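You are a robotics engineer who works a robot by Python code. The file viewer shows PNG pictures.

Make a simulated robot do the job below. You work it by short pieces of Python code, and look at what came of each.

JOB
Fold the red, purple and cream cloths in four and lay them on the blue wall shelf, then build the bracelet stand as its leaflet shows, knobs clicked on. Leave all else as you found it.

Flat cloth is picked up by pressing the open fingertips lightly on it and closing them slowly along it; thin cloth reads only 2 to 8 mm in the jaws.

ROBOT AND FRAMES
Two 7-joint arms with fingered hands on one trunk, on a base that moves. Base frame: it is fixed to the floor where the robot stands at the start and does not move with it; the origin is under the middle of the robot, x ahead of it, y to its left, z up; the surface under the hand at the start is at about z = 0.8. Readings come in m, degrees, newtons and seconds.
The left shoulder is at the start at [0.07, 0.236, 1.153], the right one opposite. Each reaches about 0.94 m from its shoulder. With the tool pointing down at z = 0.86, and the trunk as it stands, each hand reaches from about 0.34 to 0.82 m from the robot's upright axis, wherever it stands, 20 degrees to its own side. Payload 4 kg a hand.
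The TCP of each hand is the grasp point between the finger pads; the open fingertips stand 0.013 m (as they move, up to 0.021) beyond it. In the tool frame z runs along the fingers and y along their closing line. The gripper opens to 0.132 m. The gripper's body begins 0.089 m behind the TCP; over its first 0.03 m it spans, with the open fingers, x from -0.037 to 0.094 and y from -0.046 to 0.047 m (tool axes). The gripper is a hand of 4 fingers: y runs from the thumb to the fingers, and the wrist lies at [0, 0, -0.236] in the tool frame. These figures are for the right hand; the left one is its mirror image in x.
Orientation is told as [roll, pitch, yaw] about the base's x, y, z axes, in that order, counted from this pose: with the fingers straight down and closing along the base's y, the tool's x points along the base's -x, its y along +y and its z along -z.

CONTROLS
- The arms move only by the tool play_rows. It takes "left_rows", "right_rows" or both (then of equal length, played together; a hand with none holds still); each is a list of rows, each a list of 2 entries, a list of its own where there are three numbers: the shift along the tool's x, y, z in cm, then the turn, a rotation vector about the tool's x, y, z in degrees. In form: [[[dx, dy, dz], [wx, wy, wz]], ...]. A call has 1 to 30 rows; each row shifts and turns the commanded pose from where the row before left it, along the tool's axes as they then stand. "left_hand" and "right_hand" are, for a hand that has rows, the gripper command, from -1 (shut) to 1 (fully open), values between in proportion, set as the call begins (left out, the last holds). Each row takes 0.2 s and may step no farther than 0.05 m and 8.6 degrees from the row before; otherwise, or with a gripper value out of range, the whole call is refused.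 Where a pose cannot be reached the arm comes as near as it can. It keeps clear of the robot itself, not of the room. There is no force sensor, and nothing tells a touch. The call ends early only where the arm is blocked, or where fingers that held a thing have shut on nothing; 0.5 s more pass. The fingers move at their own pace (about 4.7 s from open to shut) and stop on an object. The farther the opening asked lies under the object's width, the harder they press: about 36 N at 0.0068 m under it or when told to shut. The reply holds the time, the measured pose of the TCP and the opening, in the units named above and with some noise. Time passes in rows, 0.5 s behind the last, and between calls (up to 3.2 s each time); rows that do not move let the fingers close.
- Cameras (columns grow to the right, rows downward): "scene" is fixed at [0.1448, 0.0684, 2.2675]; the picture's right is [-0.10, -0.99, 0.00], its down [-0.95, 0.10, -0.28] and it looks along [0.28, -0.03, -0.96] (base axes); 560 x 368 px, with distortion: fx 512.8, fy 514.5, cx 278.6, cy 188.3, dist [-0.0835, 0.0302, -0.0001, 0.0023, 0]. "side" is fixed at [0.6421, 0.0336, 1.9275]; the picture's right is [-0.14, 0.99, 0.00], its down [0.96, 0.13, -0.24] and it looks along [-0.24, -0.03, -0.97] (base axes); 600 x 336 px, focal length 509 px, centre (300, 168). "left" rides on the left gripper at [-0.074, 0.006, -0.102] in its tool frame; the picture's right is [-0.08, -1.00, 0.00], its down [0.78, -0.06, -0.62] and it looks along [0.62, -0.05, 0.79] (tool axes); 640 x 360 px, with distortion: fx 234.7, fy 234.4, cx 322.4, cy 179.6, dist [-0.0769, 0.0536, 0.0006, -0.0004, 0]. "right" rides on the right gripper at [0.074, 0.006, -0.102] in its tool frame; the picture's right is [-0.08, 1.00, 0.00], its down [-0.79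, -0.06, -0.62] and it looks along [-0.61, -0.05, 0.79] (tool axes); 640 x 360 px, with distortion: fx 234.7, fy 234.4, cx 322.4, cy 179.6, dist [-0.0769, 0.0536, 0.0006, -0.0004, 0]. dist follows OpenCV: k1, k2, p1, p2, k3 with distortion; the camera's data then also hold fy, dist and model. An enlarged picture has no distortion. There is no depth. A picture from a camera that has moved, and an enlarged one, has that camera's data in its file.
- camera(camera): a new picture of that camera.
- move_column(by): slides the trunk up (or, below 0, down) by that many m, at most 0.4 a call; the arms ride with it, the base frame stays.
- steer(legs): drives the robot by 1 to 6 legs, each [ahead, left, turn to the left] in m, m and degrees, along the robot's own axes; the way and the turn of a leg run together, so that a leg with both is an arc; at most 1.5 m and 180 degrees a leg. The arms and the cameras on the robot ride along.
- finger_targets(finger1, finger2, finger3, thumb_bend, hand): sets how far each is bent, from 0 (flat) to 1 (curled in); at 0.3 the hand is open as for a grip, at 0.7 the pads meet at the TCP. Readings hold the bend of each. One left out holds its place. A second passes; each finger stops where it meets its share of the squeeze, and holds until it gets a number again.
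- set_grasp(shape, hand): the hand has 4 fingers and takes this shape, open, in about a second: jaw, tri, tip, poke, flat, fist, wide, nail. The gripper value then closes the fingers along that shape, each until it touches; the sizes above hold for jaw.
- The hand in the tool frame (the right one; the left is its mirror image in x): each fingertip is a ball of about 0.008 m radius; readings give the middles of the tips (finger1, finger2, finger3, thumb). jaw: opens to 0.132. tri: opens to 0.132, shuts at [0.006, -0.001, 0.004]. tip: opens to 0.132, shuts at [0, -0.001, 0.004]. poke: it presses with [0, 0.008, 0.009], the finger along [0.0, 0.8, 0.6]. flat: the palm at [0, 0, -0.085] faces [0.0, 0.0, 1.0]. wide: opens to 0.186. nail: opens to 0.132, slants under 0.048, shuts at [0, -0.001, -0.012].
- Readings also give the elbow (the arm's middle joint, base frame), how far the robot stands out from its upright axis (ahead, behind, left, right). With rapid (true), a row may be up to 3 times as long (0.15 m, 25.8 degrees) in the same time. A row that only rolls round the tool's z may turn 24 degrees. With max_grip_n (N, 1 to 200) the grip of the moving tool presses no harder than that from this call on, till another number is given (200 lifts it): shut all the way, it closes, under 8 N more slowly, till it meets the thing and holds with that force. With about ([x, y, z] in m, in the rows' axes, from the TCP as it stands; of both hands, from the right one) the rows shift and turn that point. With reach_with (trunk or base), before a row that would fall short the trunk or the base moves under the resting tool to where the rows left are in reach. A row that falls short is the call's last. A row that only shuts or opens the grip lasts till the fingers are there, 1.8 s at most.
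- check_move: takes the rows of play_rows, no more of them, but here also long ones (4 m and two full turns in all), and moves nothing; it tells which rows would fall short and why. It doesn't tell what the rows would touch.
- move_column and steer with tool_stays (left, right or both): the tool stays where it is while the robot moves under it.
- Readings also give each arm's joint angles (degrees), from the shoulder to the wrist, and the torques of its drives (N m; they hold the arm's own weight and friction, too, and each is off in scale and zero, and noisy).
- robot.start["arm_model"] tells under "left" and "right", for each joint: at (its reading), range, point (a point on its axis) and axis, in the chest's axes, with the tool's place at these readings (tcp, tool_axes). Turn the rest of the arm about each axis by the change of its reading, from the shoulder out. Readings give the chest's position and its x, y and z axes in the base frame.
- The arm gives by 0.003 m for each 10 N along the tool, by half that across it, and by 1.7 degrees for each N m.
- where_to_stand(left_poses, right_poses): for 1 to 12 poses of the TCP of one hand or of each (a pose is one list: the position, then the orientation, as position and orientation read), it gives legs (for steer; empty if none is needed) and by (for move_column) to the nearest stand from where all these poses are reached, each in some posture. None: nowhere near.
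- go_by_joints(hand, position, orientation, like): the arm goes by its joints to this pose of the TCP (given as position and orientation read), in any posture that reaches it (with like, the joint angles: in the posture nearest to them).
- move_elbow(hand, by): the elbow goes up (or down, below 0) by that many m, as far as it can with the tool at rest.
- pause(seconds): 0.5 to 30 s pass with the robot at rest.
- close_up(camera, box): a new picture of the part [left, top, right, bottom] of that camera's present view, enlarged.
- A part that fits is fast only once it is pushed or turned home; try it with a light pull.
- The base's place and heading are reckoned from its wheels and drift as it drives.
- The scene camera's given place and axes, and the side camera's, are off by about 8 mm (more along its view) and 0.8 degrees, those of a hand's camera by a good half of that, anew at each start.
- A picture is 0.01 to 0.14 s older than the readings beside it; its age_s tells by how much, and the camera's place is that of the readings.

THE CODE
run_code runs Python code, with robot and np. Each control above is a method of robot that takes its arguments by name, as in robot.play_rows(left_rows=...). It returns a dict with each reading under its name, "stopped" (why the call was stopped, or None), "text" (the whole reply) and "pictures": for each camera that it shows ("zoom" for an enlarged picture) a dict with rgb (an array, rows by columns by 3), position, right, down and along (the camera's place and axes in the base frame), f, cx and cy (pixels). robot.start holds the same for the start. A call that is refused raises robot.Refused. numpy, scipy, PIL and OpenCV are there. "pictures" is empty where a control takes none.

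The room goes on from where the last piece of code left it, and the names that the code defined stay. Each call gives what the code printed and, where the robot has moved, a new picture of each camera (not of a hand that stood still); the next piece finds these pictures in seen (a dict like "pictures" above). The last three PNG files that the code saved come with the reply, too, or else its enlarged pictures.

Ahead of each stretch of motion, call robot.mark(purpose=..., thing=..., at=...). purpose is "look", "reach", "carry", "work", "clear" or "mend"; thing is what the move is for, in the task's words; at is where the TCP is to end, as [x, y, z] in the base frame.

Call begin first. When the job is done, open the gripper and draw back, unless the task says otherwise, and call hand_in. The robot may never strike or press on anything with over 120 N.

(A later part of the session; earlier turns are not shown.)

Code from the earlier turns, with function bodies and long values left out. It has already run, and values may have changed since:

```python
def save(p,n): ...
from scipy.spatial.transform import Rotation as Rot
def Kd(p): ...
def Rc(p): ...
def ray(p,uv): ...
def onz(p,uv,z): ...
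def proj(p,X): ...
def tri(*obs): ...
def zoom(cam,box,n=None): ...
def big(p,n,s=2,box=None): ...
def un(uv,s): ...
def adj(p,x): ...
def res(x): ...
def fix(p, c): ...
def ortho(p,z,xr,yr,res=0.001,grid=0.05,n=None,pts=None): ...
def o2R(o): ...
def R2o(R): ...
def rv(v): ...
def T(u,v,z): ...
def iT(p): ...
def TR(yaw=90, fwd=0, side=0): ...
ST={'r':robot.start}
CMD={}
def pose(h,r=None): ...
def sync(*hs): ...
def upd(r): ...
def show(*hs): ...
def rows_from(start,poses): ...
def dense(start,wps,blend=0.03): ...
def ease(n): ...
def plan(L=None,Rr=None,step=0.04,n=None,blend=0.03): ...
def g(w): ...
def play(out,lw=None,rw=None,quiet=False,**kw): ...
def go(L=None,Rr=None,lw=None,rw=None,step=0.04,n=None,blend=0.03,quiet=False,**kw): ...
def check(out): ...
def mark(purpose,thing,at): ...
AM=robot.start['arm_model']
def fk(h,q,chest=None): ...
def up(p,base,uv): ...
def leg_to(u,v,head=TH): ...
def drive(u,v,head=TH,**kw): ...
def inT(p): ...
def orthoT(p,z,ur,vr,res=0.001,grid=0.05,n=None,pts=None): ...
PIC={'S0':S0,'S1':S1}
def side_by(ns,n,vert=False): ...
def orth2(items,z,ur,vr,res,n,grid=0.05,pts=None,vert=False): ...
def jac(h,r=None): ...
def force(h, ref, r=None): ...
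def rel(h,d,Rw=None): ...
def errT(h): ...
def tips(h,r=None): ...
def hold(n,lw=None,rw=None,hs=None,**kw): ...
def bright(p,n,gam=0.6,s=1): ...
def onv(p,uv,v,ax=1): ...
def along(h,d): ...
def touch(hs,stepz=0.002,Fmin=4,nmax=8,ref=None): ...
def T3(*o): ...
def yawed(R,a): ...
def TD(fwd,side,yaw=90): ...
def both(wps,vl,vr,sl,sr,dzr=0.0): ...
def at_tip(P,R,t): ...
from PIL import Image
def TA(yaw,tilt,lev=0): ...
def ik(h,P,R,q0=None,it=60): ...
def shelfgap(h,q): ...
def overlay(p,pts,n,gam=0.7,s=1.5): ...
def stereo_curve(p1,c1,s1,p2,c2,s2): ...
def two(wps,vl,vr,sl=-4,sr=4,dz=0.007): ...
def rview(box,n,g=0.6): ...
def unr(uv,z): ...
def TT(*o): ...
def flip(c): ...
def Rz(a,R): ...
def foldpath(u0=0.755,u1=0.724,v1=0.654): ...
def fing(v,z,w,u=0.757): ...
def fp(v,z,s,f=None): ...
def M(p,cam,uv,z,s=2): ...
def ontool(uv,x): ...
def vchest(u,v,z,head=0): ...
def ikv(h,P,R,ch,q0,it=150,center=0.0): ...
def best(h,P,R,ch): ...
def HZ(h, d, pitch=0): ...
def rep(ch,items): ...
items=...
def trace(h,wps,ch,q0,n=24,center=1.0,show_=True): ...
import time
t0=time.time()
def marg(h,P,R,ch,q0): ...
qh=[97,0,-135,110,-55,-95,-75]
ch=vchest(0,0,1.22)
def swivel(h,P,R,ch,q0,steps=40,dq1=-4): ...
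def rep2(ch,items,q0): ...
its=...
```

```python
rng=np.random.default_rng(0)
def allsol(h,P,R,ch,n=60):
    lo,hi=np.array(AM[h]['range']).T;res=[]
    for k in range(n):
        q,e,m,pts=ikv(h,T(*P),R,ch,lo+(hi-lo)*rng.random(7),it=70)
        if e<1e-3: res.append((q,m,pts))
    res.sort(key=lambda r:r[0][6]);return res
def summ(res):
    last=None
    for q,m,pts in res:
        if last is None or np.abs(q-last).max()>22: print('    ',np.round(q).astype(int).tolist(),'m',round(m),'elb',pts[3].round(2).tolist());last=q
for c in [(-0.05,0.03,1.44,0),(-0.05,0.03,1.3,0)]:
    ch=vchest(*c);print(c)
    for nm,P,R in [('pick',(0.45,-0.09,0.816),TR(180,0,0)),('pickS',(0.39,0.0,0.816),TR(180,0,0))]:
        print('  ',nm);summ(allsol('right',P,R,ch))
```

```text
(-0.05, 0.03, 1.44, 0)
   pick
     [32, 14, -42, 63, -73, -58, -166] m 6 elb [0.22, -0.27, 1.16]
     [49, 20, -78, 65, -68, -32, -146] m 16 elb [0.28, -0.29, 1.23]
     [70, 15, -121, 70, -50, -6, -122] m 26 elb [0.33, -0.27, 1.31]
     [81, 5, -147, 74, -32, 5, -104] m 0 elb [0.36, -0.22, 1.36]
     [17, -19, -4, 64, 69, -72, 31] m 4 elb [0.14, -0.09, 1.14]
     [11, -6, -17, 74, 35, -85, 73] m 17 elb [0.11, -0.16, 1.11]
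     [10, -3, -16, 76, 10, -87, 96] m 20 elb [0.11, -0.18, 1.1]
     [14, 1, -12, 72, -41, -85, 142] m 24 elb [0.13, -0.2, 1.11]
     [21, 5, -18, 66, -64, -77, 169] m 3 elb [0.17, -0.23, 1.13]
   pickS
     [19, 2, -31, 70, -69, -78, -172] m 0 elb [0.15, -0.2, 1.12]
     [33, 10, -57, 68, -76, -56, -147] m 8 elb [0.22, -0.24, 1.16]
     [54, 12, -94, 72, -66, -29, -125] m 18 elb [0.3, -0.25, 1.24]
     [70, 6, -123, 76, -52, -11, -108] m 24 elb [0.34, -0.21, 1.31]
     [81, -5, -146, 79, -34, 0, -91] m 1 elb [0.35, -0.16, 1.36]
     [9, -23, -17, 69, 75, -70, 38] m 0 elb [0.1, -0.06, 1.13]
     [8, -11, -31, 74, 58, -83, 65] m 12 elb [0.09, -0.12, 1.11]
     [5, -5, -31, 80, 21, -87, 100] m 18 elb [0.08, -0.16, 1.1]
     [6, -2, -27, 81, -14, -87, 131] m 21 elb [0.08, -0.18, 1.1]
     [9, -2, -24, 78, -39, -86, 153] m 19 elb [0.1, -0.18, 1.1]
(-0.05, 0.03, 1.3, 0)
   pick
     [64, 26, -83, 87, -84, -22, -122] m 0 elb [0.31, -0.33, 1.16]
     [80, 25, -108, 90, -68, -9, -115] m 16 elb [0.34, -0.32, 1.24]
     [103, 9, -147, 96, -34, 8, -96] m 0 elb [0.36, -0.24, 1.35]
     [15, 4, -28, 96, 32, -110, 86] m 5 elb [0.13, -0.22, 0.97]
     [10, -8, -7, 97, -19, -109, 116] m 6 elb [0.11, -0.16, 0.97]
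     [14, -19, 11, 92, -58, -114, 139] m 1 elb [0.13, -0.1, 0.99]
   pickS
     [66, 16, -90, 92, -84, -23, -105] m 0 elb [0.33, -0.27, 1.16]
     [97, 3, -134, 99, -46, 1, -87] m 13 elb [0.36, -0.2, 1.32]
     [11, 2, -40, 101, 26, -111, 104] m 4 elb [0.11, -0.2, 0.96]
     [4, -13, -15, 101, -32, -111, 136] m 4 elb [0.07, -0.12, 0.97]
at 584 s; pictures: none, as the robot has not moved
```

```python
def ikl(h,P,R,ch,q0):
    q,e,m,pts=ikv(h,T(*P),R,ch,q0,it=80)
    if e<2e-3:
        q2,e2,m2,p2=ikv(h,T(*P),R,ch,q,it=40,center=0.6)
        if e2<2e-3 and m2>m and np.abs(q2-q).max()<60: q,e,m,pts=q2,e2,m2,p2
    return q,e,m,pts
dn=[10,10,-16,76,10,-87,96];hz=[10,5,-45,65,19,23,100];ou=[75,20,-110,80,-62,0,70]
jobs=[('L2',(0.458,-0.073,0.816),TR(180,0,0),dn),('L1',(0.458,-0.113,0.816),TR(180,0,0),dn),('S2',(0.396,0.007,0.816),TR(180,0,0),dn),('Lup',(0.44,-0.073,0.90),TR(180,0,0),dn),
('FR',(0.531,0.155,0.936),HZ('right',31),hz),('FL',(0.448,0.292,0.936),HZ('right',31),hz),('NR',(0.4625,0.113,0.885),HZ('right',31),hz),('NL',(0.38,0.251,0.885),HZ('right',31),hz),
('bar',(0.43,-0.21,0.82),TR(0,0,0),ou),('barB',(0.49,0.223,1.03),TR(-59,0,0),[90,0,-115,80,-66,10,125]),('barF',(0.42,0.182,0.92),TR(-59,0,0),[90,0,-115,80,-66,10,125]),
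('k1',(0.587,-0.166,0.815),TR(0,25,0),ou),('k3',(0.339,-0.266,0.82),TR(0,0,0),ou),('kFL',(0.448,0.292,1.02),TR(31,25,0),[90,0,-115,80,-66,10,40]),('kFL',(0.448,0.292,1.02),TR(31,0,0),[90,0,-115,80,-66,10,40])]
for c in [(-0.08,0.17,1.44,0),(-0.04,0.2,1.44,0)]:
    ch=vchest(*c);print(c)
    for nm,P,R,q0 in jobs:
        q,e,m,pts=ikl('right',P,R,ch,q0);print('  ',nm,np.round(q).astype(int).tolist(),'e',round(e,3),'m',round(m),'elb',pts[3].round(2).tolist(),'j5',pts[4].round(2).tolist())
# block size
zr=PIC['M26r'];Pt,Rt=T(0.7267,0.6576,1.1655),TR(-3,16,29)
for uv in [(560,52),(565,152),(608,152),(620,50),(640,0),(822,0),(612,120),(842,100),(1002,95),(965,122),(975,25)]:
    o,v=ray(zr,unr(uv,zr));o=Rt.T@(o-Pt);v=Rt.T@v
    print(uv,[np.round(o+v*(y-o[1])/v[1],3)[[0,2]] for y in (-0.015,0.0,0.015)])
```

```text
(-0.08, 0.17, 1.44, 0)
   L2 [14, 0, 1, 71, 2, -85, 87] e 0.0 m 23 elb [0.1, -0.07, 1.11] j5 [0.38, -0.07, 1.06]
   L1 [15, 1, 6, 70, 0, -85, 84] e 0.0 m 24 elb [0.11, -0.08, 1.11] j5 [0.38, -0.1, 1.06]
   S2 [4, -1, -11, 83, 8, -88, 93] e 0.0 m 22 elb [0.04, -0.05, 1.1] j5 [0.32, 0.0, 1.06]
   Lup [11, 1, 0, 89, 5, -100, 86] e 0.0 m 15 elb [0.08, -0.07, 1.11] j5 [0.36, -0.07, 1.12]
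   FR [8, 14, -42, 69, 11, 22, 110] e 0.0 m 37 elb [0.06, -0.13, 1.1] j5 [0.26, 0.0, 0.96]
   FL [1, 2, -50, 69, 20, 20, 99] e 0.0 m 25 elb [0.01, -0.05, 1.09] j5 [0.18, 0.14, 0.96]
   NR [0, 17, -42, 67, 14, 31, 111] e 0.0 m 40 elb [0.01, -0.15, 1.1] j5 [0.19, -0.03, 0.92]
   NL [-6, 5, -50, 67, 22, 29, 100] e 0.0 m 28 elb [-0.03, -0.07, 1.09] j5 [0.12, 0.1, 0.92]
   bar [64, 44, -107, 66, -51, -4, 24] e 0.0 m 33 elb [0.23, -0.28, 1.31] j5 [0.43, -0.21, 1.13]
   barB [91, -7, -116, 60, -68, 14, 128] e 0.0 m 16 elb [0.33, 0.01, 1.44] j5 [0.47, 0.23, 1.34]
   barF [81, 1, -119, 74, -60, 0, 134] e 0.0 m 24 elb [0.33, -0.04, 1.38] j5 [0.42, 0.18, 1.23]
   k1 [60, 33, -105, 52, -27, -10, 19] e 0.0 m 42 elb [0.25, -0.23, 1.28] j5 [0.46, -0.18, 1.1]
   k3 [59, 60, -106, 82, -46, -9, 21] e 0.0 m 38 elb [0.16, -0.35, 1.33] j5 [0.34, -0.28, 1.13]
   kFL [86, -11, -110, 80, -70, -25, 60] e 0.0 m 12 elb [0.32, 0.03, 1.41] j5 [0.35, 0.29, 1.31]
   kFL [88, -16, -113, 56, -70, 11, 43] e 0.0 m 7 elb [0.31, 0.06, 1.42] j5 [0.43, 0.3, 1.33]
(-0.04, 0.2, 1.44, 0)
   L2 [7, 1, 5, 80, 1, -87, 84] e 0.0 m 24 elb [0.1, -0.04, 1.1] j5 [0.38, -0.06, 1.06]
   L1 [8, 2, 10, 79, -1, -87, 81] e 0.0 m 25 elb [0.11, -0.05, 1.1] j5 [0.38, -0.1, 1.06]
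   S2 [-3, 0, -8, 91, 7, -89, 91] e 0.0 m 23 elb [0.04, -0.03, 1.09] j5 [0.32, 0.01, 1.05]
   Lup [4, 1, 4, 97, 4, -101, 82] e 0.0 m 14 elb [0.08, -0.04, 1.1] j5 [0.36, -0.06, 1.12]
   FR [1, 19, -42, 76, 13, 22, 111] e 0.0 m 42 elb [0.06, -0.13, 1.11] j5 [0.26, 0.0, 0.96]
   FL [-5, 7, -50, 77, 21, 20, 99] e 0.0 m 30 elb [0.02, -0.06, 1.09] j5 [0.18, 0.14, 0.96]
   NR [-6, 22, -41, 73, 16, 32, 111] e 0.0 m 45 elb [0.02, -0.15, 1.11] j5 [0.2, -0.03, 0.92]
   NL [-11, 11, -50, 74, 23, 30, 100] e 0.0 m 34 elb [-0.02, -0.08, 1.1] j5 [0.12, 0.1, 0.92]
   bar [62, 52, -106, 74, -49, -6, 22] e 0.0 m 35 elb [0.23, -0.29, 1.32] j5 [0.43, -0.22, 1.13]
   barB [92, 2, -113, 77, -68, 7, 135] e 0.0 m 16 elb [0.37, -0.02, 1.44] j5 [0.48, 0.23, 1.34]
   barF [82, 8, -119, 87, -60, -6, 138] e 0.0 m 24 elb [0.37, -0.05, 1.38] j5 [0.43, 0.18, 1.23]
   k1 [59, 42, -105, 62, -24, -13, 18] e 0.0 m 42 elb [0.26, -0.24, 1.29] j5 [0.46, -0.18, 1.1]
   k3 [57, 66, -106, 86, -43, -10, 18] e 0.0 m 41 elb [0.16, -0.34, 1.34] j5 [0.34, -0.28, 1.13]
   kFL [92, -9, -116, 93, -69, -24, 72] e 0.0 m 14 elb [0.37, 0.05, 1.44] j5 [0.35, 0.3, 1.31]
   kFL [91, -7, -112, 75, -69, 6, 52] e 0.0 m 15 elb [0.37, 0.04, 1.43] j5 [0.44, 0.29, 1.33]
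(560, 52) [array([ 0.049, -0.151]), array([ 0.051, -0.139]), array([ 0.052, -0.127])]
(565, 152) [array([ 0.05 , -0.113]), array([ 0.052, -0.099]), array([ 0.053, -0.085])]
(608, 152) [array([ 0.036, -0.113]), array([ 0.037, -0.098]), array([ 0.038, -0.084])]
(620, 50) [array([ 0.031, -0.151]), array([ 0.032, -0.139]), array([ 0.032, -0.127])]
(640, 0) [array([ 0.025, -0.168]), array([ 0.025, -0.156]), array([ 0.026, -0.145])]
(822, 0) [array([-0.027, -0.166]), array([-0.029, -0.154]), array([-0.031, -0.142])]
(612, 120) [array([ 0.035, -0.125]), array([ 0.035, -0.112]), array([ 0.036, -0.098])]
(842, 100) [array([-0.037, -0.13 ]), array([-0.04 , -0.117]), array([-0.042, -0.104])]
(1002, 95) [array([-0.085, -0.13 ]), array([-0.09 , -0.117]), array([-0.095, -0.104])]
(965, 122) [array([-0.076, -0.12 ]), array([-0.081, -0.107]), array([-0.085, -0.093])]
(975, 25) [array([-0.072, -0.155]), array([-0.076, -0.143]), array([-0.08 , -0.131])]
at 584 s; pictures: none, as the robot has not moved
```

```python
mark('reach','long post of the bracelet stand',T(0.458,-0.073,0.88))
r=drive(-0.07,0.19,7.0)
```

```text
base uv [-0.0707  0.1821] 6.8
left t=587.8 uvz [0.5849 0.1934 1.2497] err mm [0. 0. 0.] deg [0. 0. 0.] w 0.0591 q [118.5, 0.3, -117.9, 74.5, -70.3, 15.8, -102.5] elb [0.3127 0.3959 1.5969]
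right t=587.8 uvz [ 0.4395 -0.1772  1.2689] err mm [0. 0. 0.] deg [0. 0. 0.] w 0.0594 q [136.8, 71.0, -124.5, 110.4, -75.1, 20.8, -47.9] elb [ 0.1067 -0.3697  1.5331]
at 588 s; pictures: scene, right, left, side
```

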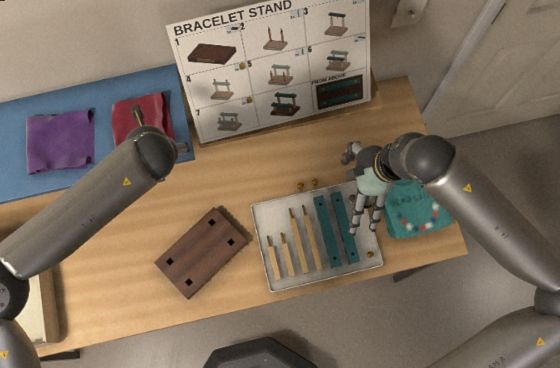

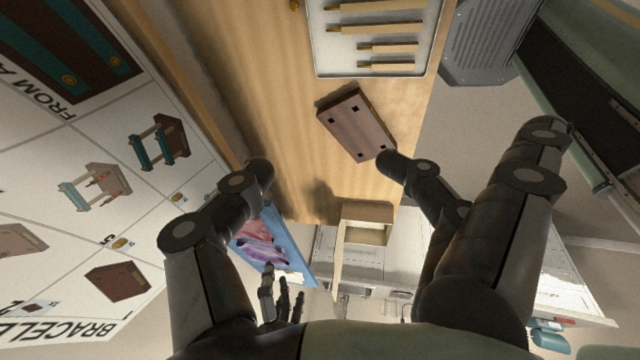

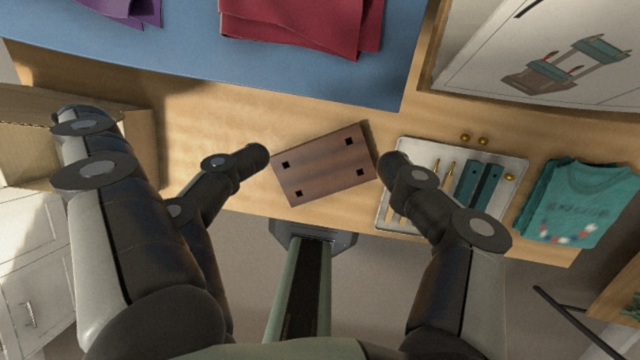

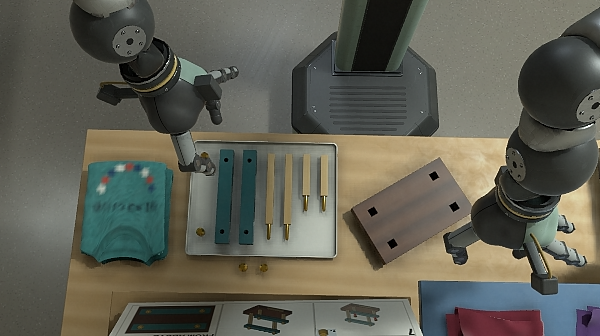

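```python
zl=zoom('left',[262,115,392,215]);bright(zl,'z1.png',0.7,2)
zr=zoom('right',[300,0,440,170]);bright(zr,'z2.png',0.7,2)
PIC['N0l']=zl;PIC['N0r']=zr
```

```text
at 588 s; pictures: z1.png, z2.png
```

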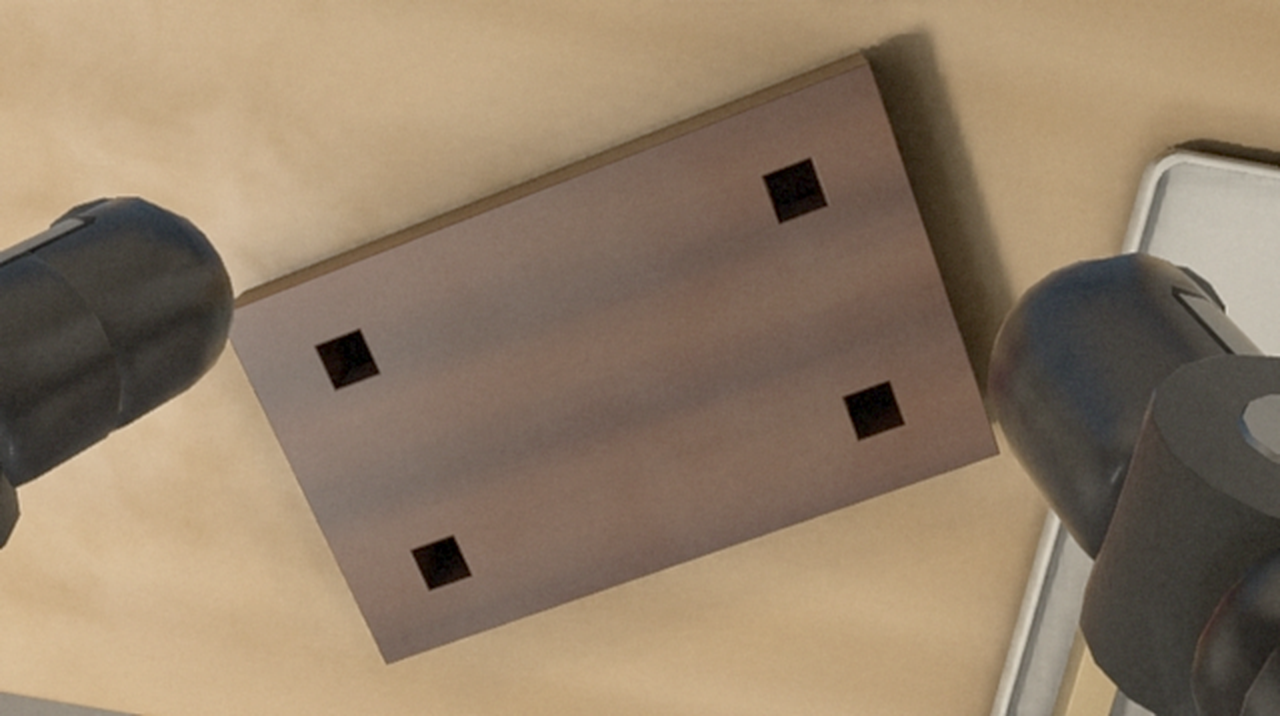

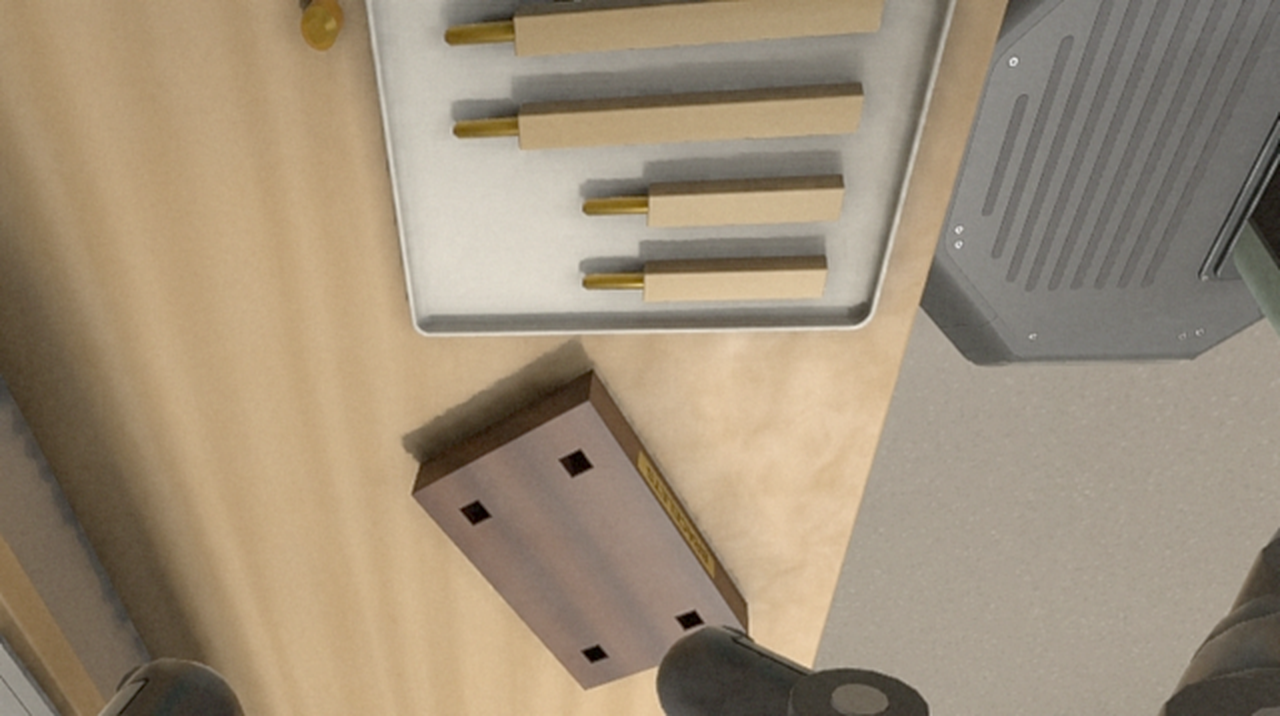

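```python
from scipy.optimize import least_squares
BM={'NR':(-0.04,-0.0802),'NL':(-0.04,0.0802),'FL':(0.04,0.0802),'FR':(0.04,-0.0802),'cNR':(-0.0696,-0.115),'cNL':(-0.0696,0.115),'cFL':(0.0696,0.115),'cFR':(0.0696,-0.115)}
def bpt(B,xy,dz=0): 
    return np.array([B[0],B[1],B[2]+dz])+rv([0,0,B[3]])@np.array([xy[0],xy[1],0])
def fitboard(obs,s=2,z=None):
    def f(x):
        B=[x[0],x[1],x[2] if z is None else z,x[3]]
        return np.concatenate([proj(p,T(*bpt(B,BM[k] if isinstance(k,str) else k)))-un(uv,s) for p,k,uv in obs])
    r=least_squares(f,[0.456,0.2,0.833,31.],x_scale=[.001,.001,.001,.3]);B=r.x.copy()
    if z is not None:B[2]=z
    print('board',np.round(B,4),'rms px',round(np.sqrt((r.fun**2).mean()),2),{k:np.round(bpt(B,BM[k])[:2],4).tolist() for k in('FL','FR','NL','NR')});return B
ol=[(zl,'FL',(348,359)),(zl,'FR',(795,190)),(zl,'NR',(873,410)),(zl,'NL',(442,563)),(zl,'cNR',(999,453)),(zl,'cNL',(387,663)),(zl,'cFR',(869,64))]
orr=[(zr,'FL',(594,653)),(zr,'FR',(475,512)),(zr,'NR',(576,463)),(zr,'NL',(689,619)),(zr,'cNR',(589,404)),(zr,'cFL',(585,688)),(zr,'cFR',(412,494))]
fitboard(ol);fitboard(orr);fitboard(ol+orr)
for nm,c in {'L2':[(519,115),(521,149),(862,95),(860,132)],'S1':[(648,197),(649,227),(843,188),(841,219)],'S2':[(644,274),(644,301),(827,268),(825,296)]}.items():
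    P=np.array([iT(onz(zr,un(uv,2),0.82)) for uv in c]);print(nm,P[:2].mean(0).round(4),P[2:].mean(0).round(4))
```

```text
board [ 0.4588  0.1889  0.8291 30.4205] rms px 0.27 {'FL': [0.4526, 0.2783], 'FR': [0.5339, 0.14], 'NL': [0.3836, 0.2378], 'NR': [0.4649, 0.0995]}
board [ 0.4653  0.2055  0.8233 30.3689] rms px 0.56 {'FL': [0.4593, 0.2949], 'FR': [0.5404, 0.1566], 'NL': [0.3903, 0.2545], 'NR': [0.4714, 0.1161]}
board [ 0.4618  0.1899  0.8388 30.4417] rms px 2.06 {'FL': [0.4556, 0.2793], 'FR': [0.5369, 0.141], 'NL': [0.3866, 0.2388], 'NR': [0.4679, 0.1005]}
L2 [ 0.4959 -0.0771  0.82  ] [ 0.3376 -0.0754  0.82  ]
S1 [ 0.4319 -0.0363  0.82  ] [ 0.3383 -0.036   0.82  ]
S2 [0.4326 0.0031 0.82  ] [0.3387 0.0032 0.82  ]
at 588 s; pictures: none, as the robot has not moved
```

```python
def jpath(h,q0,q1,n=10):
    for t in np.linspace(0,1,n+1):
        q=np.array(q0)+(np.array(q1)-np.array(q0))*t;p,R,pts,_=fk(h,q)
        print('  ',round(t,1),'tcp',iT(p).round(2),'z',iT(R[:,2]).round(1),'cam',iT(p+R@[0.09,0,-0.11]).round(2),'j5',iT(pts[4]).round(2),'elb',iT(pts[3]).round(2))
ch=(np.array(ST['r']['chest position']),np.array(ST['r']['chest axes']).T)
qd,e,m,_=ikv('right',T(0.45,-0.077,0.90),TR(180,0,0),ch,[11,1,0,89,5,-100,86]);print(qd.round(),e,m)
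jpath('right',ST['r']['right_joint angles'],qd)
Lp=[(T(0.47,0.32,1.23),TA(50,0)),(T(0.415,0.455,0.98),TA(105,-27))]
o=plan(Lp,step=0.045,blend=0.08);print(len(o['left']));check(o)
```

```text
[  10.    1.    2.   90.    4. -100.   84.] 2.1356583594839124e-07 15.402836146494636
   0.0 tcp [ 0.44 -0.18  1.27] z [ 0.2  0.3 -0.9] cam [ 0.41 -0.29  1.35] j5 [ 0.35 -0.23  1.57] elb [ 0.11 -0.37  1.53]
   0.1 tcp [ 0.52 -0.13  1.29] z [ 0.4  0.2 -0.9] cam [ 0.47 -0.24  1.36] j5 [ 0.38 -0.19  1.56] elb [ 0.15 -0.35  1.53]
   0.2 tcp [ 0.59 -0.05  1.31] z [ 0.6  0.3 -0.8] cam [ 0.51 -0.16  1.35] j5 [ 0.41 -0.14  1.55] elb [ 0.2  -0.33  1.52]
   0.3 tcp [0.64 0.04 1.33] z [ 0.7  0.4 -0.6] cam [ 0.54 -0.07  1.34] j5 [ 0.43 -0.09  1.53] elb [ 0.24 -0.3   1.48]
   0.4 tcp [0.67 0.11 1.36] z [ 0.8  0.4 -0.4] cam [0.55 0.03 1.33] j5 [ 0.44 -0.05  1.5 ] elb [ 0.27 -0.27  1.43]
   0.5 tcp [0.69 0.14 1.37] z [ 0.9  0.4 -0.3] cam [0.56 0.11 1.33] j5 [ 0.45 -0.02  1.47] elb [ 0.29 -0.23  1.37]
   0.6 tcp [0.71 0.12 1.36] z [ 0.9  0.3 -0.3] cam [0.58 0.15 1.33] j5 [ 0.46 -0.01  1.42] elb [ 0.29 -0.2   1.31]
   0.7 tcp [0.72 0.07 1.3 ] z [ 0.9  0.1 -0.4] cam [0.61 0.15 1.32] j5 [ 0.46 -0.01  1.37] elb [ 0.26 -0.17  1.24]
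   0.8 tcp [ 0.69 -0.    1.18] z [ 0.8 -0.1 -0.6] cam [0.63 0.09 1.27] j5 [ 0.45 -0.03  1.3 ] elb [ 0.22 -0.13  1.18]
   0.9 tcp [ 0.6  -0.06  1.04] z [ 0.4 -0.1 -0.9] cam [0.62 0.01 1.16] j5 [ 0.43 -0.05  1.22] elb [ 0.16 -0.09  1.14]
   1.0 tcp [ 0.45 -0.08  0.9 ] z [ 0.  0. -1.] cam [ 0.54 -0.08  1.01] j5 [ 0.37 -0.07  1.12] elb [ 0.09 -0.06  1.11]
17
every row is in reach
left fingertips at the last pose, as now bent (base frame): [[0.253, 0.489, 0.979], [0.323, 0.487, 0.975], [0.268, 0.451, 1.0], [0.394, 0.516, 0.977]]
at 588 s; pictures: scene, side
```

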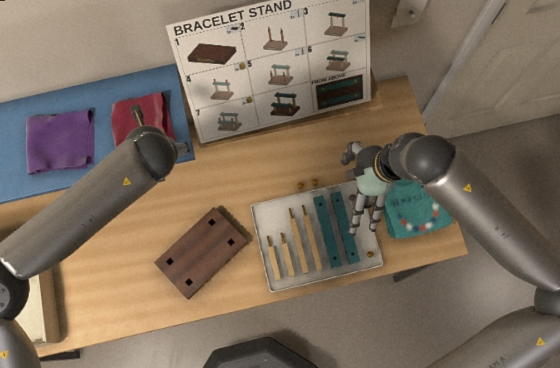

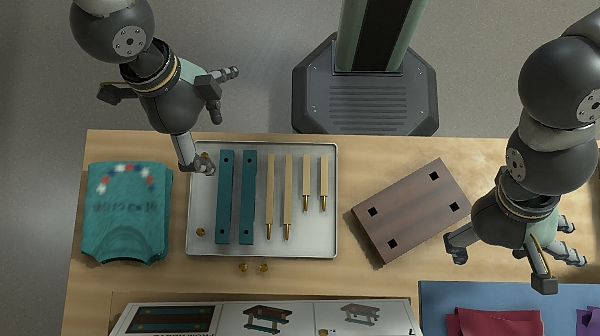

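```python
for P,R,q0 in [((0.36,-0.18,0.98),TR(20,0,0),[80,45,-110,100,-65,-5,10]),((0.34,-0.15,0.95),TR(0,0,0),[70,40,-100,100,-70,-15,30])]:
    qa,e,m,_=ikv('right',T(*P),R,ch,q0);print(qa.round(),e,m)
    qd,e,m,_=ikv('right',T(0.43,-0.077,0.90),TR(180,0,0),ch,[11,1,0,89,5,-100,86]);print(qd.round())
    jpath('right',qa,qd,8)
```

```text
[  83.   65. -110.  108.  -66.  -11.   22.] 8.878498808271213e-07 18.100349509053743
[   7.    1.    2.   94.    4. -100.   84.]
   0.0 tcp [ 0.36 -0.18  0.98] z [ 0.  0. -1.] cam [ 0.28 -0.21  1.09] j5 [ 0.37 -0.19  1.29] elb [ 0.17 -0.35  1.41]
   0.1 tcp [ 0.46 -0.08  1.  ] z [ 0.3  0.1 -1. ] cam [ 0.35 -0.11  1.07] j5 [ 0.39 -0.13  1.29] elb [ 0.21 -0.33  1.38]
   0.2 tcp [0.54 0.02 1.03] z [ 0.5  0.2 -0.8] cam [ 0.41 -0.    1.08] j5 [ 0.41 -0.08  1.29] elb [ 0.23 -0.29  1.34]
   0.4 tcp [0.59 0.08 1.09] z [ 0.7  0.2 -0.7] cam [0.46 0.09 1.11] j5 [ 0.42 -0.04  1.29] elb [ 0.24 -0.26  1.29]
   0.5 tcp [0.63 0.1  1.13] z [ 0.8  0.2 -0.6] cam [0.5  0.15 1.16] j5 [ 0.42 -0.02  1.28] elb [ 0.23 -0.22  1.24]
   0.6 tcp [0.65 0.07 1.13] z [ 0.8  0.  -0.6] cam [0.55 0.15 1.19] j5 [ 0.42 -0.01  1.27] elb [ 0.21 -0.18  1.19]
   0.8 tcp [0.63 0.01 1.08] z [ 0.7 -0.1 -0.7] cam [0.59 0.1  1.18] j5 [ 0.41 -0.02  1.23] elb [ 0.17 -0.14  1.15]
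   0.9 tcp [ 0.55 -0.05  0.99] z [ 0.4 -0.1 -0.9] cam [0.59 0.01 1.12] j5 [ 0.39 -0.04  1.19] elb [ 0.13 -0.1   1.12]
   1.0 tcp [ 0.43 -0.08  0.9 ] z [ 0.  0. -1.] cam [ 0.52 -0.08  1.01] j5 [ 0.35 -0.07  1.12] elb [ 0.07 -0.06  1.1 ]
[ 69.  63. -98. 110. -67. -18.  44.] 5.2310724643844054e-05 16.692944602564168
[   7.    1.    2.   94.    4. -100.   84.]
   0.0 tcp [ 0.34 -0.15  0.95] z [ 0. -0. -1.] cam [ 0.25 -0.15  1.06] j5 [ 0.36 -0.17  1.26] elb [ 0.17 -0.35  1.37]
   0.1 tcp [ 0.44 -0.06  0.97] z [ 0.3  0.1 -1. ] cam [ 0.32 -0.06  1.05] j5 [ 0.38 -0.12  1.26] elb [ 0.2  -0.32  1.34]
   0.2 tcp [0.52 0.03 1.01] z [ 0.5  0.2 -0.8] cam [0.39 0.04 1.07] j5 [ 0.39 -0.08  1.26] elb [ 0.21 -0.29  1.3 ]
   0.4 tcp [0.58 0.07 1.06] z [ 0.7  0.2 -0.7] cam [0.45 0.11 1.1 ] j5 [ 0.4  -0.04  1.26] elb [ 0.21 -0.25  1.26]
   0.5 tcp [0.61 0.08 1.09] z [ 0.8  0.1 -0.6] cam [0.5  0.15 1.15] j5 [ 0.41 -0.03  1.26] elb [ 0.21 -0.22  1.21]
   0.6 tcp [0.63 0.04 1.09] z [ 0.7 -0.  -0.7] cam [0.55 0.13 1.17] j5 [ 0.41 -0.02  1.25] elb [ 0.19 -0.18  1.18]
   0.8 tcp [ 0.61 -0.01  1.05] z [ 0.6 -0.1 -0.8] cam [0.59 0.08 1.16] j5 [ 0.4  -0.03  1.22] elb [ 0.15 -0.14  1.14]
   0.9 tcp [ 0.54 -0.06  0.98] z [ 0.3 -0.1 -0.9] cam [ 0.58 -0.    1.1 ] j5 [ 0.39 -0.05  1.18] elb [ 0.12 -0.1   1.12]
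   1.0 tcp [ 0.43 -0.08  0.9 ] z [ 0.  0. -1.] cam [ 0.52 -0.08  1.01] j5 [ 0.35 -0.07  1.12] elb [ 0.07 -0.06  1.1 ]
at 588 s; pictures: none, as the robot has not moved
```

```python
for P,R,q0,Pe in [((0.29,-0.22,0.97),TR(10,-10,0),[80,45,-110,100,-65,-5,10],(0.35,-0.10,0.91)),((0.27,-0.26,1.0),TR(20,-15,0),[70,40,-100,100,-70,-15,30],(0.37,-0.10,0.91))]:
    qa,e,m,_=ikv('right',T(*P),R,ch,q0);print(qa.round(),e,m)
    qd,e,m,_=ikv('right',T(*Pe),TR(180,0,0),ch,[11,1,0,89,5,-100,86]);print(qd.round(),m)
    jpath('right',qa,qd,8)
```

```text
[  82.   70. -112.  108.  -71.   -6.   27.] 5.2829592656564215e-08 13.133197746667918
[  -6.    0.    6.  109.    4. -103.   80.] 11.8464553998774
   0.0 tcp [ 0.29 -0.22  0.97] z [-0.2  0.  -1. ] cam [ 0.22 -0.24  1.09] j5 [ 0.35 -0.23  1.28] elb [ 0.14 -0.37  1.41]
   0.1 tcp [ 0.4  -0.12  0.97] z [ 0.1  0.1 -1. ] cam [ 0.29 -0.14  1.06] j5 [ 0.37 -0.16  1.28] elb [ 0.18 -0.34  1.38]
   0.2 tcp [ 0.47 -0.    0.99] z [ 0.4  0.2 -0.9] cam [ 0.35 -0.02  1.06] j5 [ 0.38 -0.1   1.27] elb [ 0.21 -0.31  1.33]
   0.4 tcp [0.53 0.09 1.04] z [ 0.6  0.3 -0.8] cam [0.39 0.09 1.09] j5 [ 0.38 -0.05  1.27] elb [ 0.21 -0.27  1.27]
   0.5 tcp [0.57 0.12 1.09] z [ 0.7  0.3 -0.6] cam [0.44 0.16 1.13] j5 [ 0.38 -0.02  1.26] elb [ 0.2  -0.23  1.22]
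   0.6 tcp [0.59 0.09 1.11] z [ 0.8  0.1 -0.6] cam [0.49 0.16 1.18] j5 [ 0.37 -0.01  1.25] elb [ 0.17 -0.19  1.17]
   0.8 tcp [0.57 0.02 1.07] z [ 0.7 -0.  -0.7] cam [0.52 0.11 1.18] j5 [ 0.36 -0.02  1.22] elb [ 0.12 -0.15  1.13]
   0.9 tcp [ 0.49 -0.06  0.99] z [ 0.4 -0.1 -0.9] cam [0.52 0.   1.12] j5 [ 0.33 -0.05  1.18] elb [ 0.06 -0.1   1.1 ]
   1.0 tcp [ 0.35 -0.1   0.91] z [ 0.  0. -1.] cam [ 0.44 -0.1   1.02] j5 [ 0.27 -0.09  1.13] elb [-0.   -0.06  1.1 ]
[  77.   74. -101.  105.  -81.   -2.   11.] 9.938166981645511e-06 2.5142353127563695
[  -3.    1.    6.  106.    4. -103.   80.] 11.905426440234052
   0.0 tcp [ 0.27 -0.26  1.  ] z [-0.3  0.  -1. ] cam [ 0.22 -0.29  1.13] j5 [ 0.35 -0.26  1.3 ] elb [ 0.12 -0.38  1.41]
   0.1 tcp [ 0.39 -0.17  0.99] z [ 0.1  0.  -1. ] cam [ 0.3  -0.2   1.09] j5 [ 0.38 -0.2   1.3 ] elb [ 0.16 -0.35  1.38]
   0.2 tcp [ 0.48 -0.06  1.  ] z [ 0.3  0.1 -0.9] cam [ 0.36 -0.09  1.07] j5 [ 0.4  -0.14  1.29] elb [ 0.19 -0.32  1.33]
   0.4 tcp [0.55 0.03 1.04] z [ 0.6  0.2 -0.8] cam [0.41 0.02 1.08] j5 [ 0.4  -0.09  1.28] elb [ 0.2  -0.29  1.28]
   0.5 tcp [0.59 0.06 1.09] z [ 0.7  0.2 -0.7] cam [0.46 0.1  1.12] j5 [ 0.4  -0.06  1.27] elb [ 0.19 -0.25  1.23]
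   0.6 tcp [0.61 0.04 1.1 ] z [ 0.8  0.1 -0.6] cam [0.5  0.12 1.16] j5 [ 0.39 -0.04  1.25] elb [ 0.17 -0.2   1.18]
   0.8 tcp [ 0.58 -0.02  1.07] z [ 0.7 -0.1 -0.7] cam [0.54 0.08 1.16] j5 [ 0.37 -0.05  1.22] elb [ 0.13 -0.16  1.14]
   0.9 tcp [ 0.5  -0.07  0.99] z [ 0.4 -0.1 -0.9] cam [ 0.53 -0.01  1.11] j5 [ 0.34 -0.06  1.18] elb [ 0.08 -0.11  1.11]
   1.0 tcp [ 0.37 -0.1   0.91] z [ 0.  0. -1.] cam [ 0.46 -0.1   1.02] j5 [ 0.29 -0.09  1.13] elb [ 0.02 -0.06  1.1 ]
at 588 s; pictures: none, as the robot has not moved
```

```python
mark('reach','long post of the bracelet stand',T(0.458,-0.077,0.86))
Rp=[(T(0.31,-0.21,1.0),TR(25,0,0))]
o=plan(Lp,Rp,step=0.045,blend=0.08);print(len(o['left']));c=check(o)
if c.startswith('every'):
    upd(robot.set_grasp(shape='jaw',hand='right'))
    play(o,lw=0.132,rw=0.024)
```

```text
17
every row is in reach
left fingertips at the last pose, as now bent (base frame): [[0.253, 0.489, 0.979], [0.323, 0.487, 0.975], [0.268, 0.451, 1.0], [0.394, 0.516, 0.977]]
right fingertips at the last pose, as now bent (base frame): [[0.26, -0.093, 1.012], [0.314, -0.136, 0.995], [0.299, -0.07, 1.012], [0.355, -0.202, 0.997]]
left t=593.2 uvz [0.4166 0.455  0.9792] err mm [ 1.6  0.  -0.8] deg [ 0.3 -0.2 -0.2] w 0.1315 q [85.0, 64.1, -118.3, 103.2, -37.0, 7.3, -38.6] elb [0.1742 0.7222 1.414 ]
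right t=593.2 uvz [ 0.3109 -0.2083  1.0007] err mm [0.9 1.7 0.7] deg [-0.2 -0.2  0.1] w 0.024 q [96.4, 74.5, -123.8, 118.0, -64.3, -11.4, 15.3] elb [ 0.1189 -0.3774  1.4399]
at 593 s; pictures: scene, right, left, side
```

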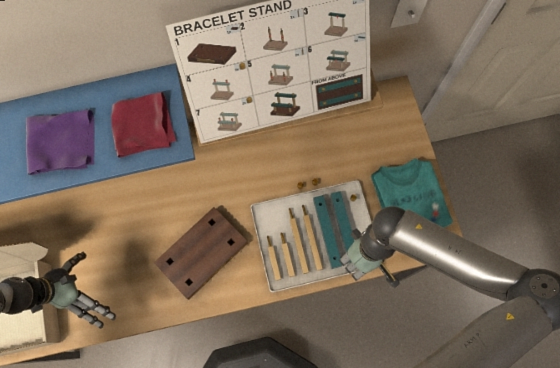

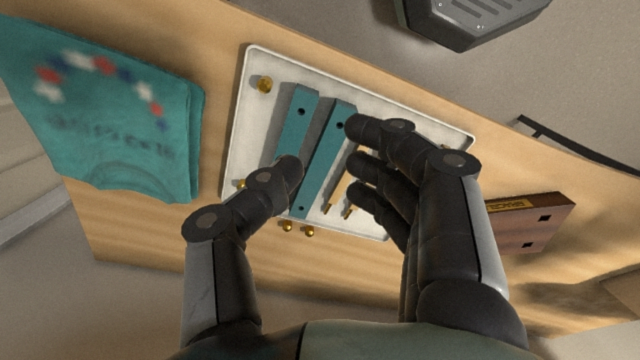

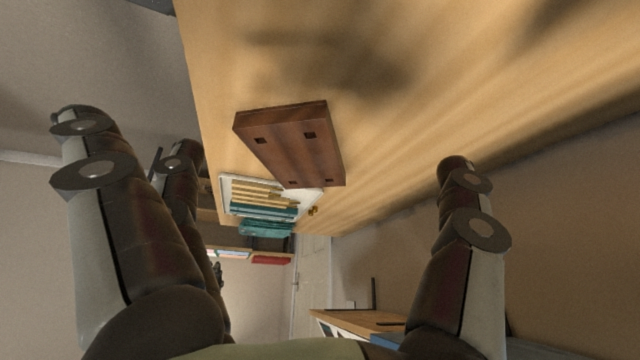

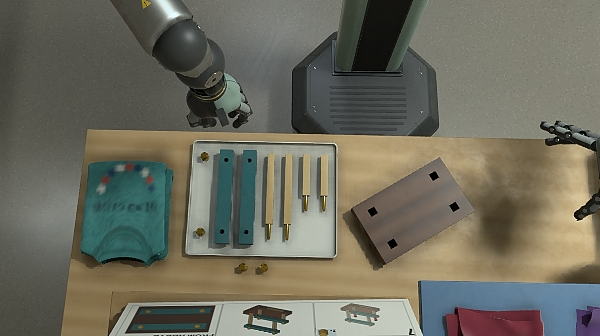

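```python
def chest(): return (np.array(ST['r']['chest position']),np.array(ST['r']['chest axes']).T)
def gbj(h,P,R,q0):
    q,e,m,_=ikv(h,T(*P),R,chest(),q0);print('like',q.round(),round(e,4),round(m))
    r=upd(robot.go_by_joints(hand=h,position=[float(x) for x in T(*P)],orientation=[float(x) for x in R2o(R)],like=[float(x) for x in q]))
    CMD[h]=(T(*P),R);show(h);print(r['text'][:300] if r.get('stopped') else '', ST['r']['chest position']);return r
try:
    gbj('right',(0.39,-0.08,0.905),TR(180,0,0),[11,1,0,89,5,-100,86])
except robot.Refused as e: print('refused',e)
```

```text
like [   0.    1.    3.  102.    4. -102.   83.] 0.0 13
right t=598.7 uvz [ 0.3892 -0.0796  0.9046] err mm [-0.8  0.4 -0.4] deg [-0.1  0.2 -0.1] w 0.024 q [0.0, 1.2, 2.5, 102.1, 5.6, -102.2, 82.0] elb [ 0.0312 -0.0581  1.0969]
 [-0.089, 0.1783, 1.4444]
at 599 s; pictures: scene, right, side
```

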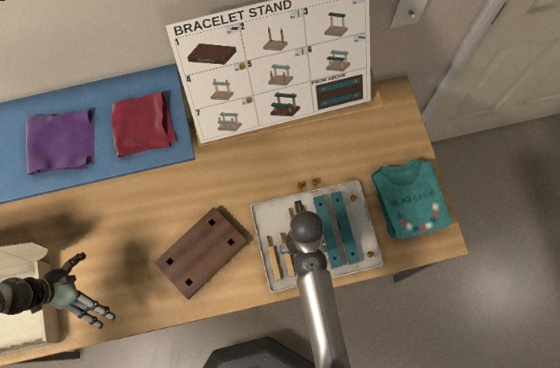

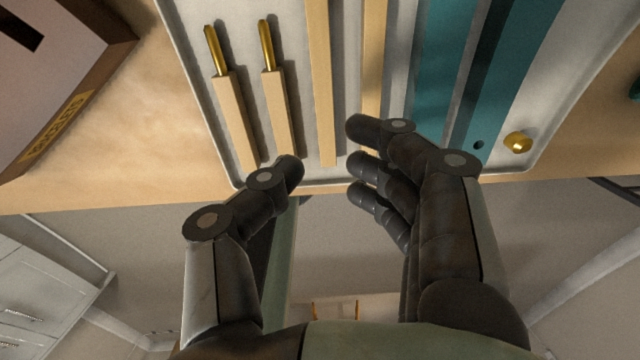

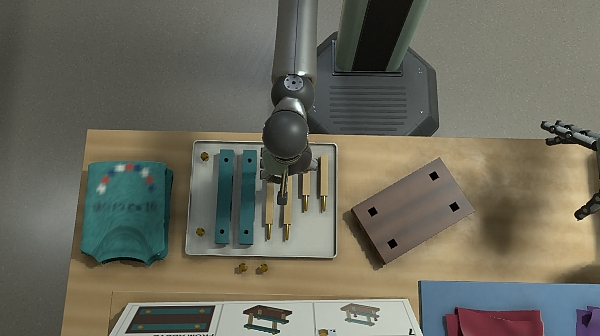

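```python
from PIL import ImageDraw
def ov(p,n,pts=(),circ=(),lines=(),gam=0.7,s=2,flip=False):
    im=(255*(p['rgb']/255.)**gam).astype('u1');I=Image.fromarray(im).resize((int(im.shape[1]*s),int(im.shape[0]*s)),Image.LANCZOS);d=ImageDraw.Draw(I)
    f=lambda x:(proj(p,T(*x))+.5)*s-.5
    for x,c in pts: a=f(x);d.line([a[0]-5,a[1],a[0]+5,a[1]],fill=c);d.line([a[0],a[1]-5,a[0],a[1]+5],fill=c)
    for x,r,c in circ:
        v=T(*x)-np.array(p['position']);D=np.linalg.norm(v);v/=D;e1=np.cross(v,[0.3,0.2,1]);e1/=np.linalg.norm(e1);e2=np.cross(v,e1)
        P=[tuple((proj(p,T(*x)-v*r*r/D+r*np.sqrt(1-(r/D)**2)*(np.cos(t)*e1+np.sin(t)*e2))+.5)*s-.5) for t in np.linspace(0,2*np.pi,40)];d.line(P,fill=c)
    for P,c in lines: d.line([tuple(f(x)) for x in P],fill=c)
    if flip:I=I.rotate(180)
    I.save(n)
def tipc(h):
    t=tips(h);return [(t[i],0.008 if i<3 else 0.010,'red') for i in range(4)]
z=zoom('right',[240,70,420,215]);PIC['P0']=z
ov(z,'z1.png',circ=tipc('right'),gam=0.6)
z2=zoom('right',[190,0,430,180]);PIC['P0b']=z2;bright(z2,'z2.png',0.9,2)
print(ST['r']['right_fingertips'])
```

```text
[[0.0232, 0.02, 0.0046], [0.0001, 0.0201, 0.0044], [-0.0232, 0.0198, 0.0049], [0.0, -0.022, 0.0034]]
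at 599 s; pictures: z1.png, z2.png
```

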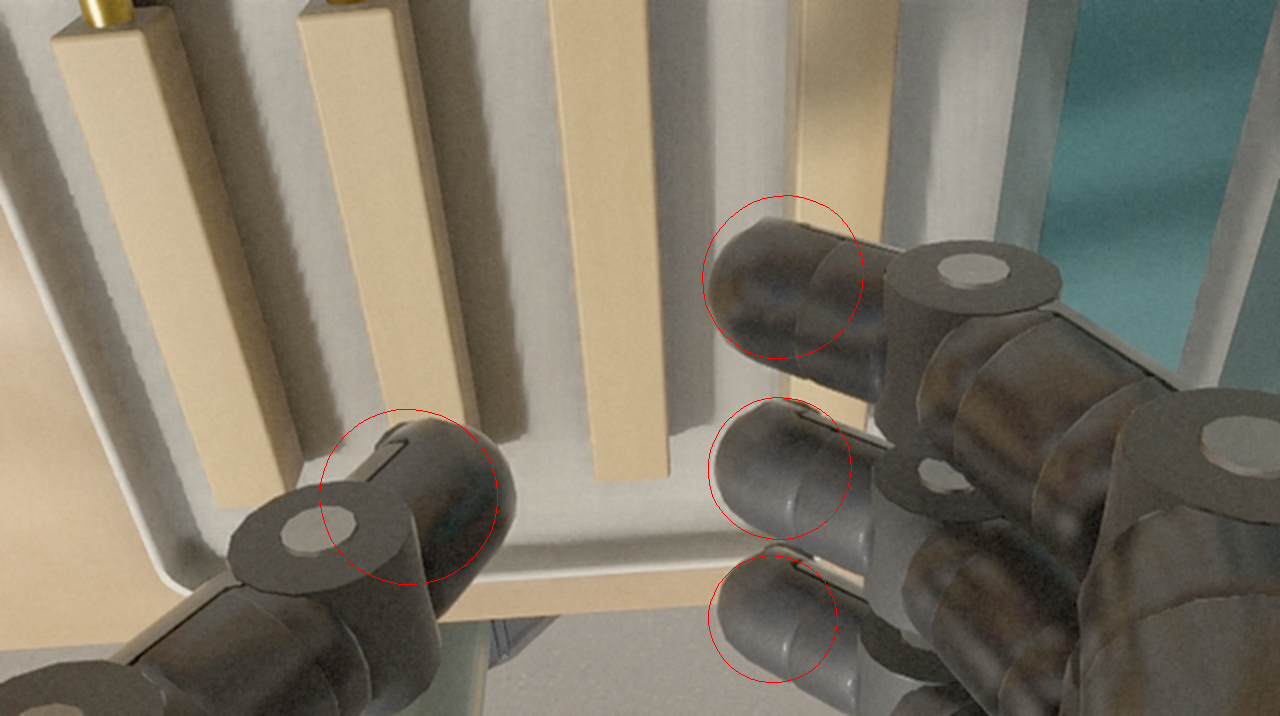

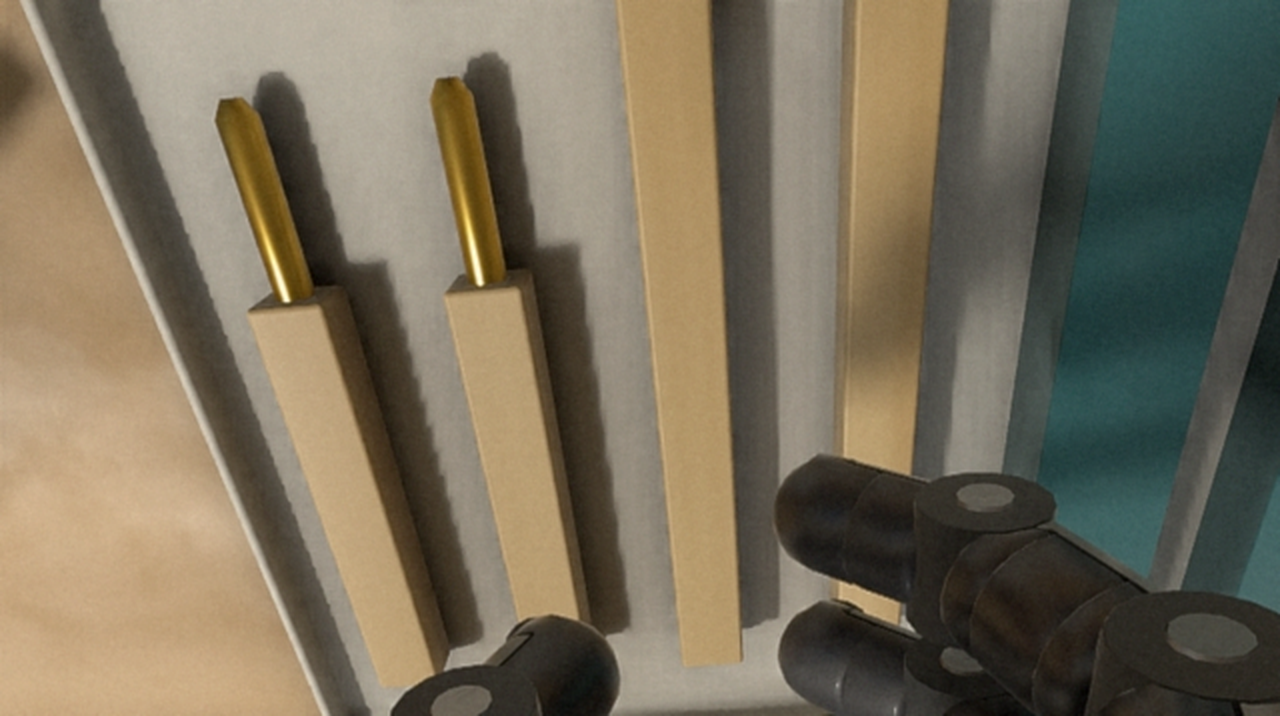

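```python
z2=PIC['P0b']
W_=0.0154
obs=[((0.0947,0.0802+W_/2),(248,312)),((0.0947,0.0802-W_/2),(322,305)),((0.0947,0.0402+W_/2),(444,293)),((0.0947,0.0402-W_/2),(521,287)),((0,W_/2),(683,666)),((0,-W_/2),(742,662)),((0,0.0802+W_/2),(382,686))]
def f(x): return np.concatenate([proj(z2,T(*bpt(x,xy)))-un(uv,2) for xy,uv in obs])
r=least_squares(f,[0.338,-0.077,0.82,0],x_scale=[.001,.001,.001,.3]);print(r.x.round(4),r.fun.round(1))
zt=r.x[2]
for uv in [(617,0),(711,0),(683,666),(742,662),(857,0),(948,0),(845,450),(912,450),(1116,0),(1040,480)]: print(uv,iT(onz(z2,un(uv,2),zt)).round(4))
print('floor corner',T3((z2,un((449,652),2)),(PIC['N0r'],un((826,256),2))))
```

```text
[ 0.3267 -0.0811  0.8116  0.1123] [ 0.3 -0.7  0.5 -0.4 -0.4  0.3 -0.9  0.   0.   0.3 -0.1  0.4  0.7  0.2]
(617, 0) [ 0.4644 -0.0735  0.8116]
(711, 0) [ 0.4632 -0.0893  0.8116]
(683, 666) [ 0.3269 -0.0734  0.8116]
(742, 662) [ 0.327  -0.0889  0.8116]
(857, 0) [ 0.4612 -0.1138  0.8116]
(948, 0) [ 0.46   -0.1291  0.8116]
(845, 450) [ 0.3825 -0.1141  0.8116]
(912, 450) [ 0.3813 -0.1289  0.8116]
(1116, 0) [ 0.4578 -0.1573  0.8116]
(1040, 480) [ 0.372  -0.1584  0.8116]
[ 0.3423 -0.0149  0.8231] [0.0026, 0.0026]
floor corner [ 0.3423 -0.0149  0.8231]
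at 599 s; pictures: none, as the robot has not moved
```

```python
z=PIC['P0'];Pt,Rt=pose('right')
ft=np.array([[0.023,0.020,0.0046],[0,0.020,0.0046],[-0.023,0.020,0.0046],[0,-0.022,0.0035]])
arcs=[[(765,217),(735,236),(715,262),(708,290),(716,322),(740,347)],[(775,401),(740,416),(720,444),(715,470),(724,500),(745,520)],[(762,551),(735,568),(720,595),(720,622),(732,642)],[(440,419),(475,430),(503,460),(515,492),(510,522)]]
def resid(x,dr=None):
    o=[]
    for i,A in enumerate(arcs):
        for uv in A:
            c,v=ray(z,un(uv,2));c=Rt.T@(c-Pt)+x[:3];v=Rt.T@v;v/=np.linalg.norm(v);d=ft[i]-c
            o.append(np.linalg.norm(d-(d@v)*v)-((0.008+x[3]) if i<3 else 0.010+x[4]))
    return np.r_[np.array(o)*1000,x[3]*300,x[4]*300]
r=least_squares(resid,np.zeros(5),x_scale=0.001);print((r.x*1000).round(2),r.fun.round(2))
print('cam in tool',Rt.T@(np.array(z['position'])-Pt))
zz=zoom('right',[335,105,415,215]);bright(zz,'z1.png',0.5,2);PIC['P0c']=zz
zz=zoom('right',[240,140,320,200]);bright(zz,'z2.png',0.5,2);PIC['P0d']=zz
```

```text
[ 4.73 -1.47 -7.2   0.02 -0.8 ] [ 0.13  0.11  0.36  0.47  0.22 -0.3  -0.11 -0.08 -0.06  0.06  0.04 -0.18  0.01 -0.1  -0.06 -0.07 -0.44 -0.22 -0.24 -0.22  0.27  0.33  0.01 -0.24]
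cam in tool [ 0.0739  0.0058 -0.1018]
at 599 s; pictures: z1.png, z2.png
```

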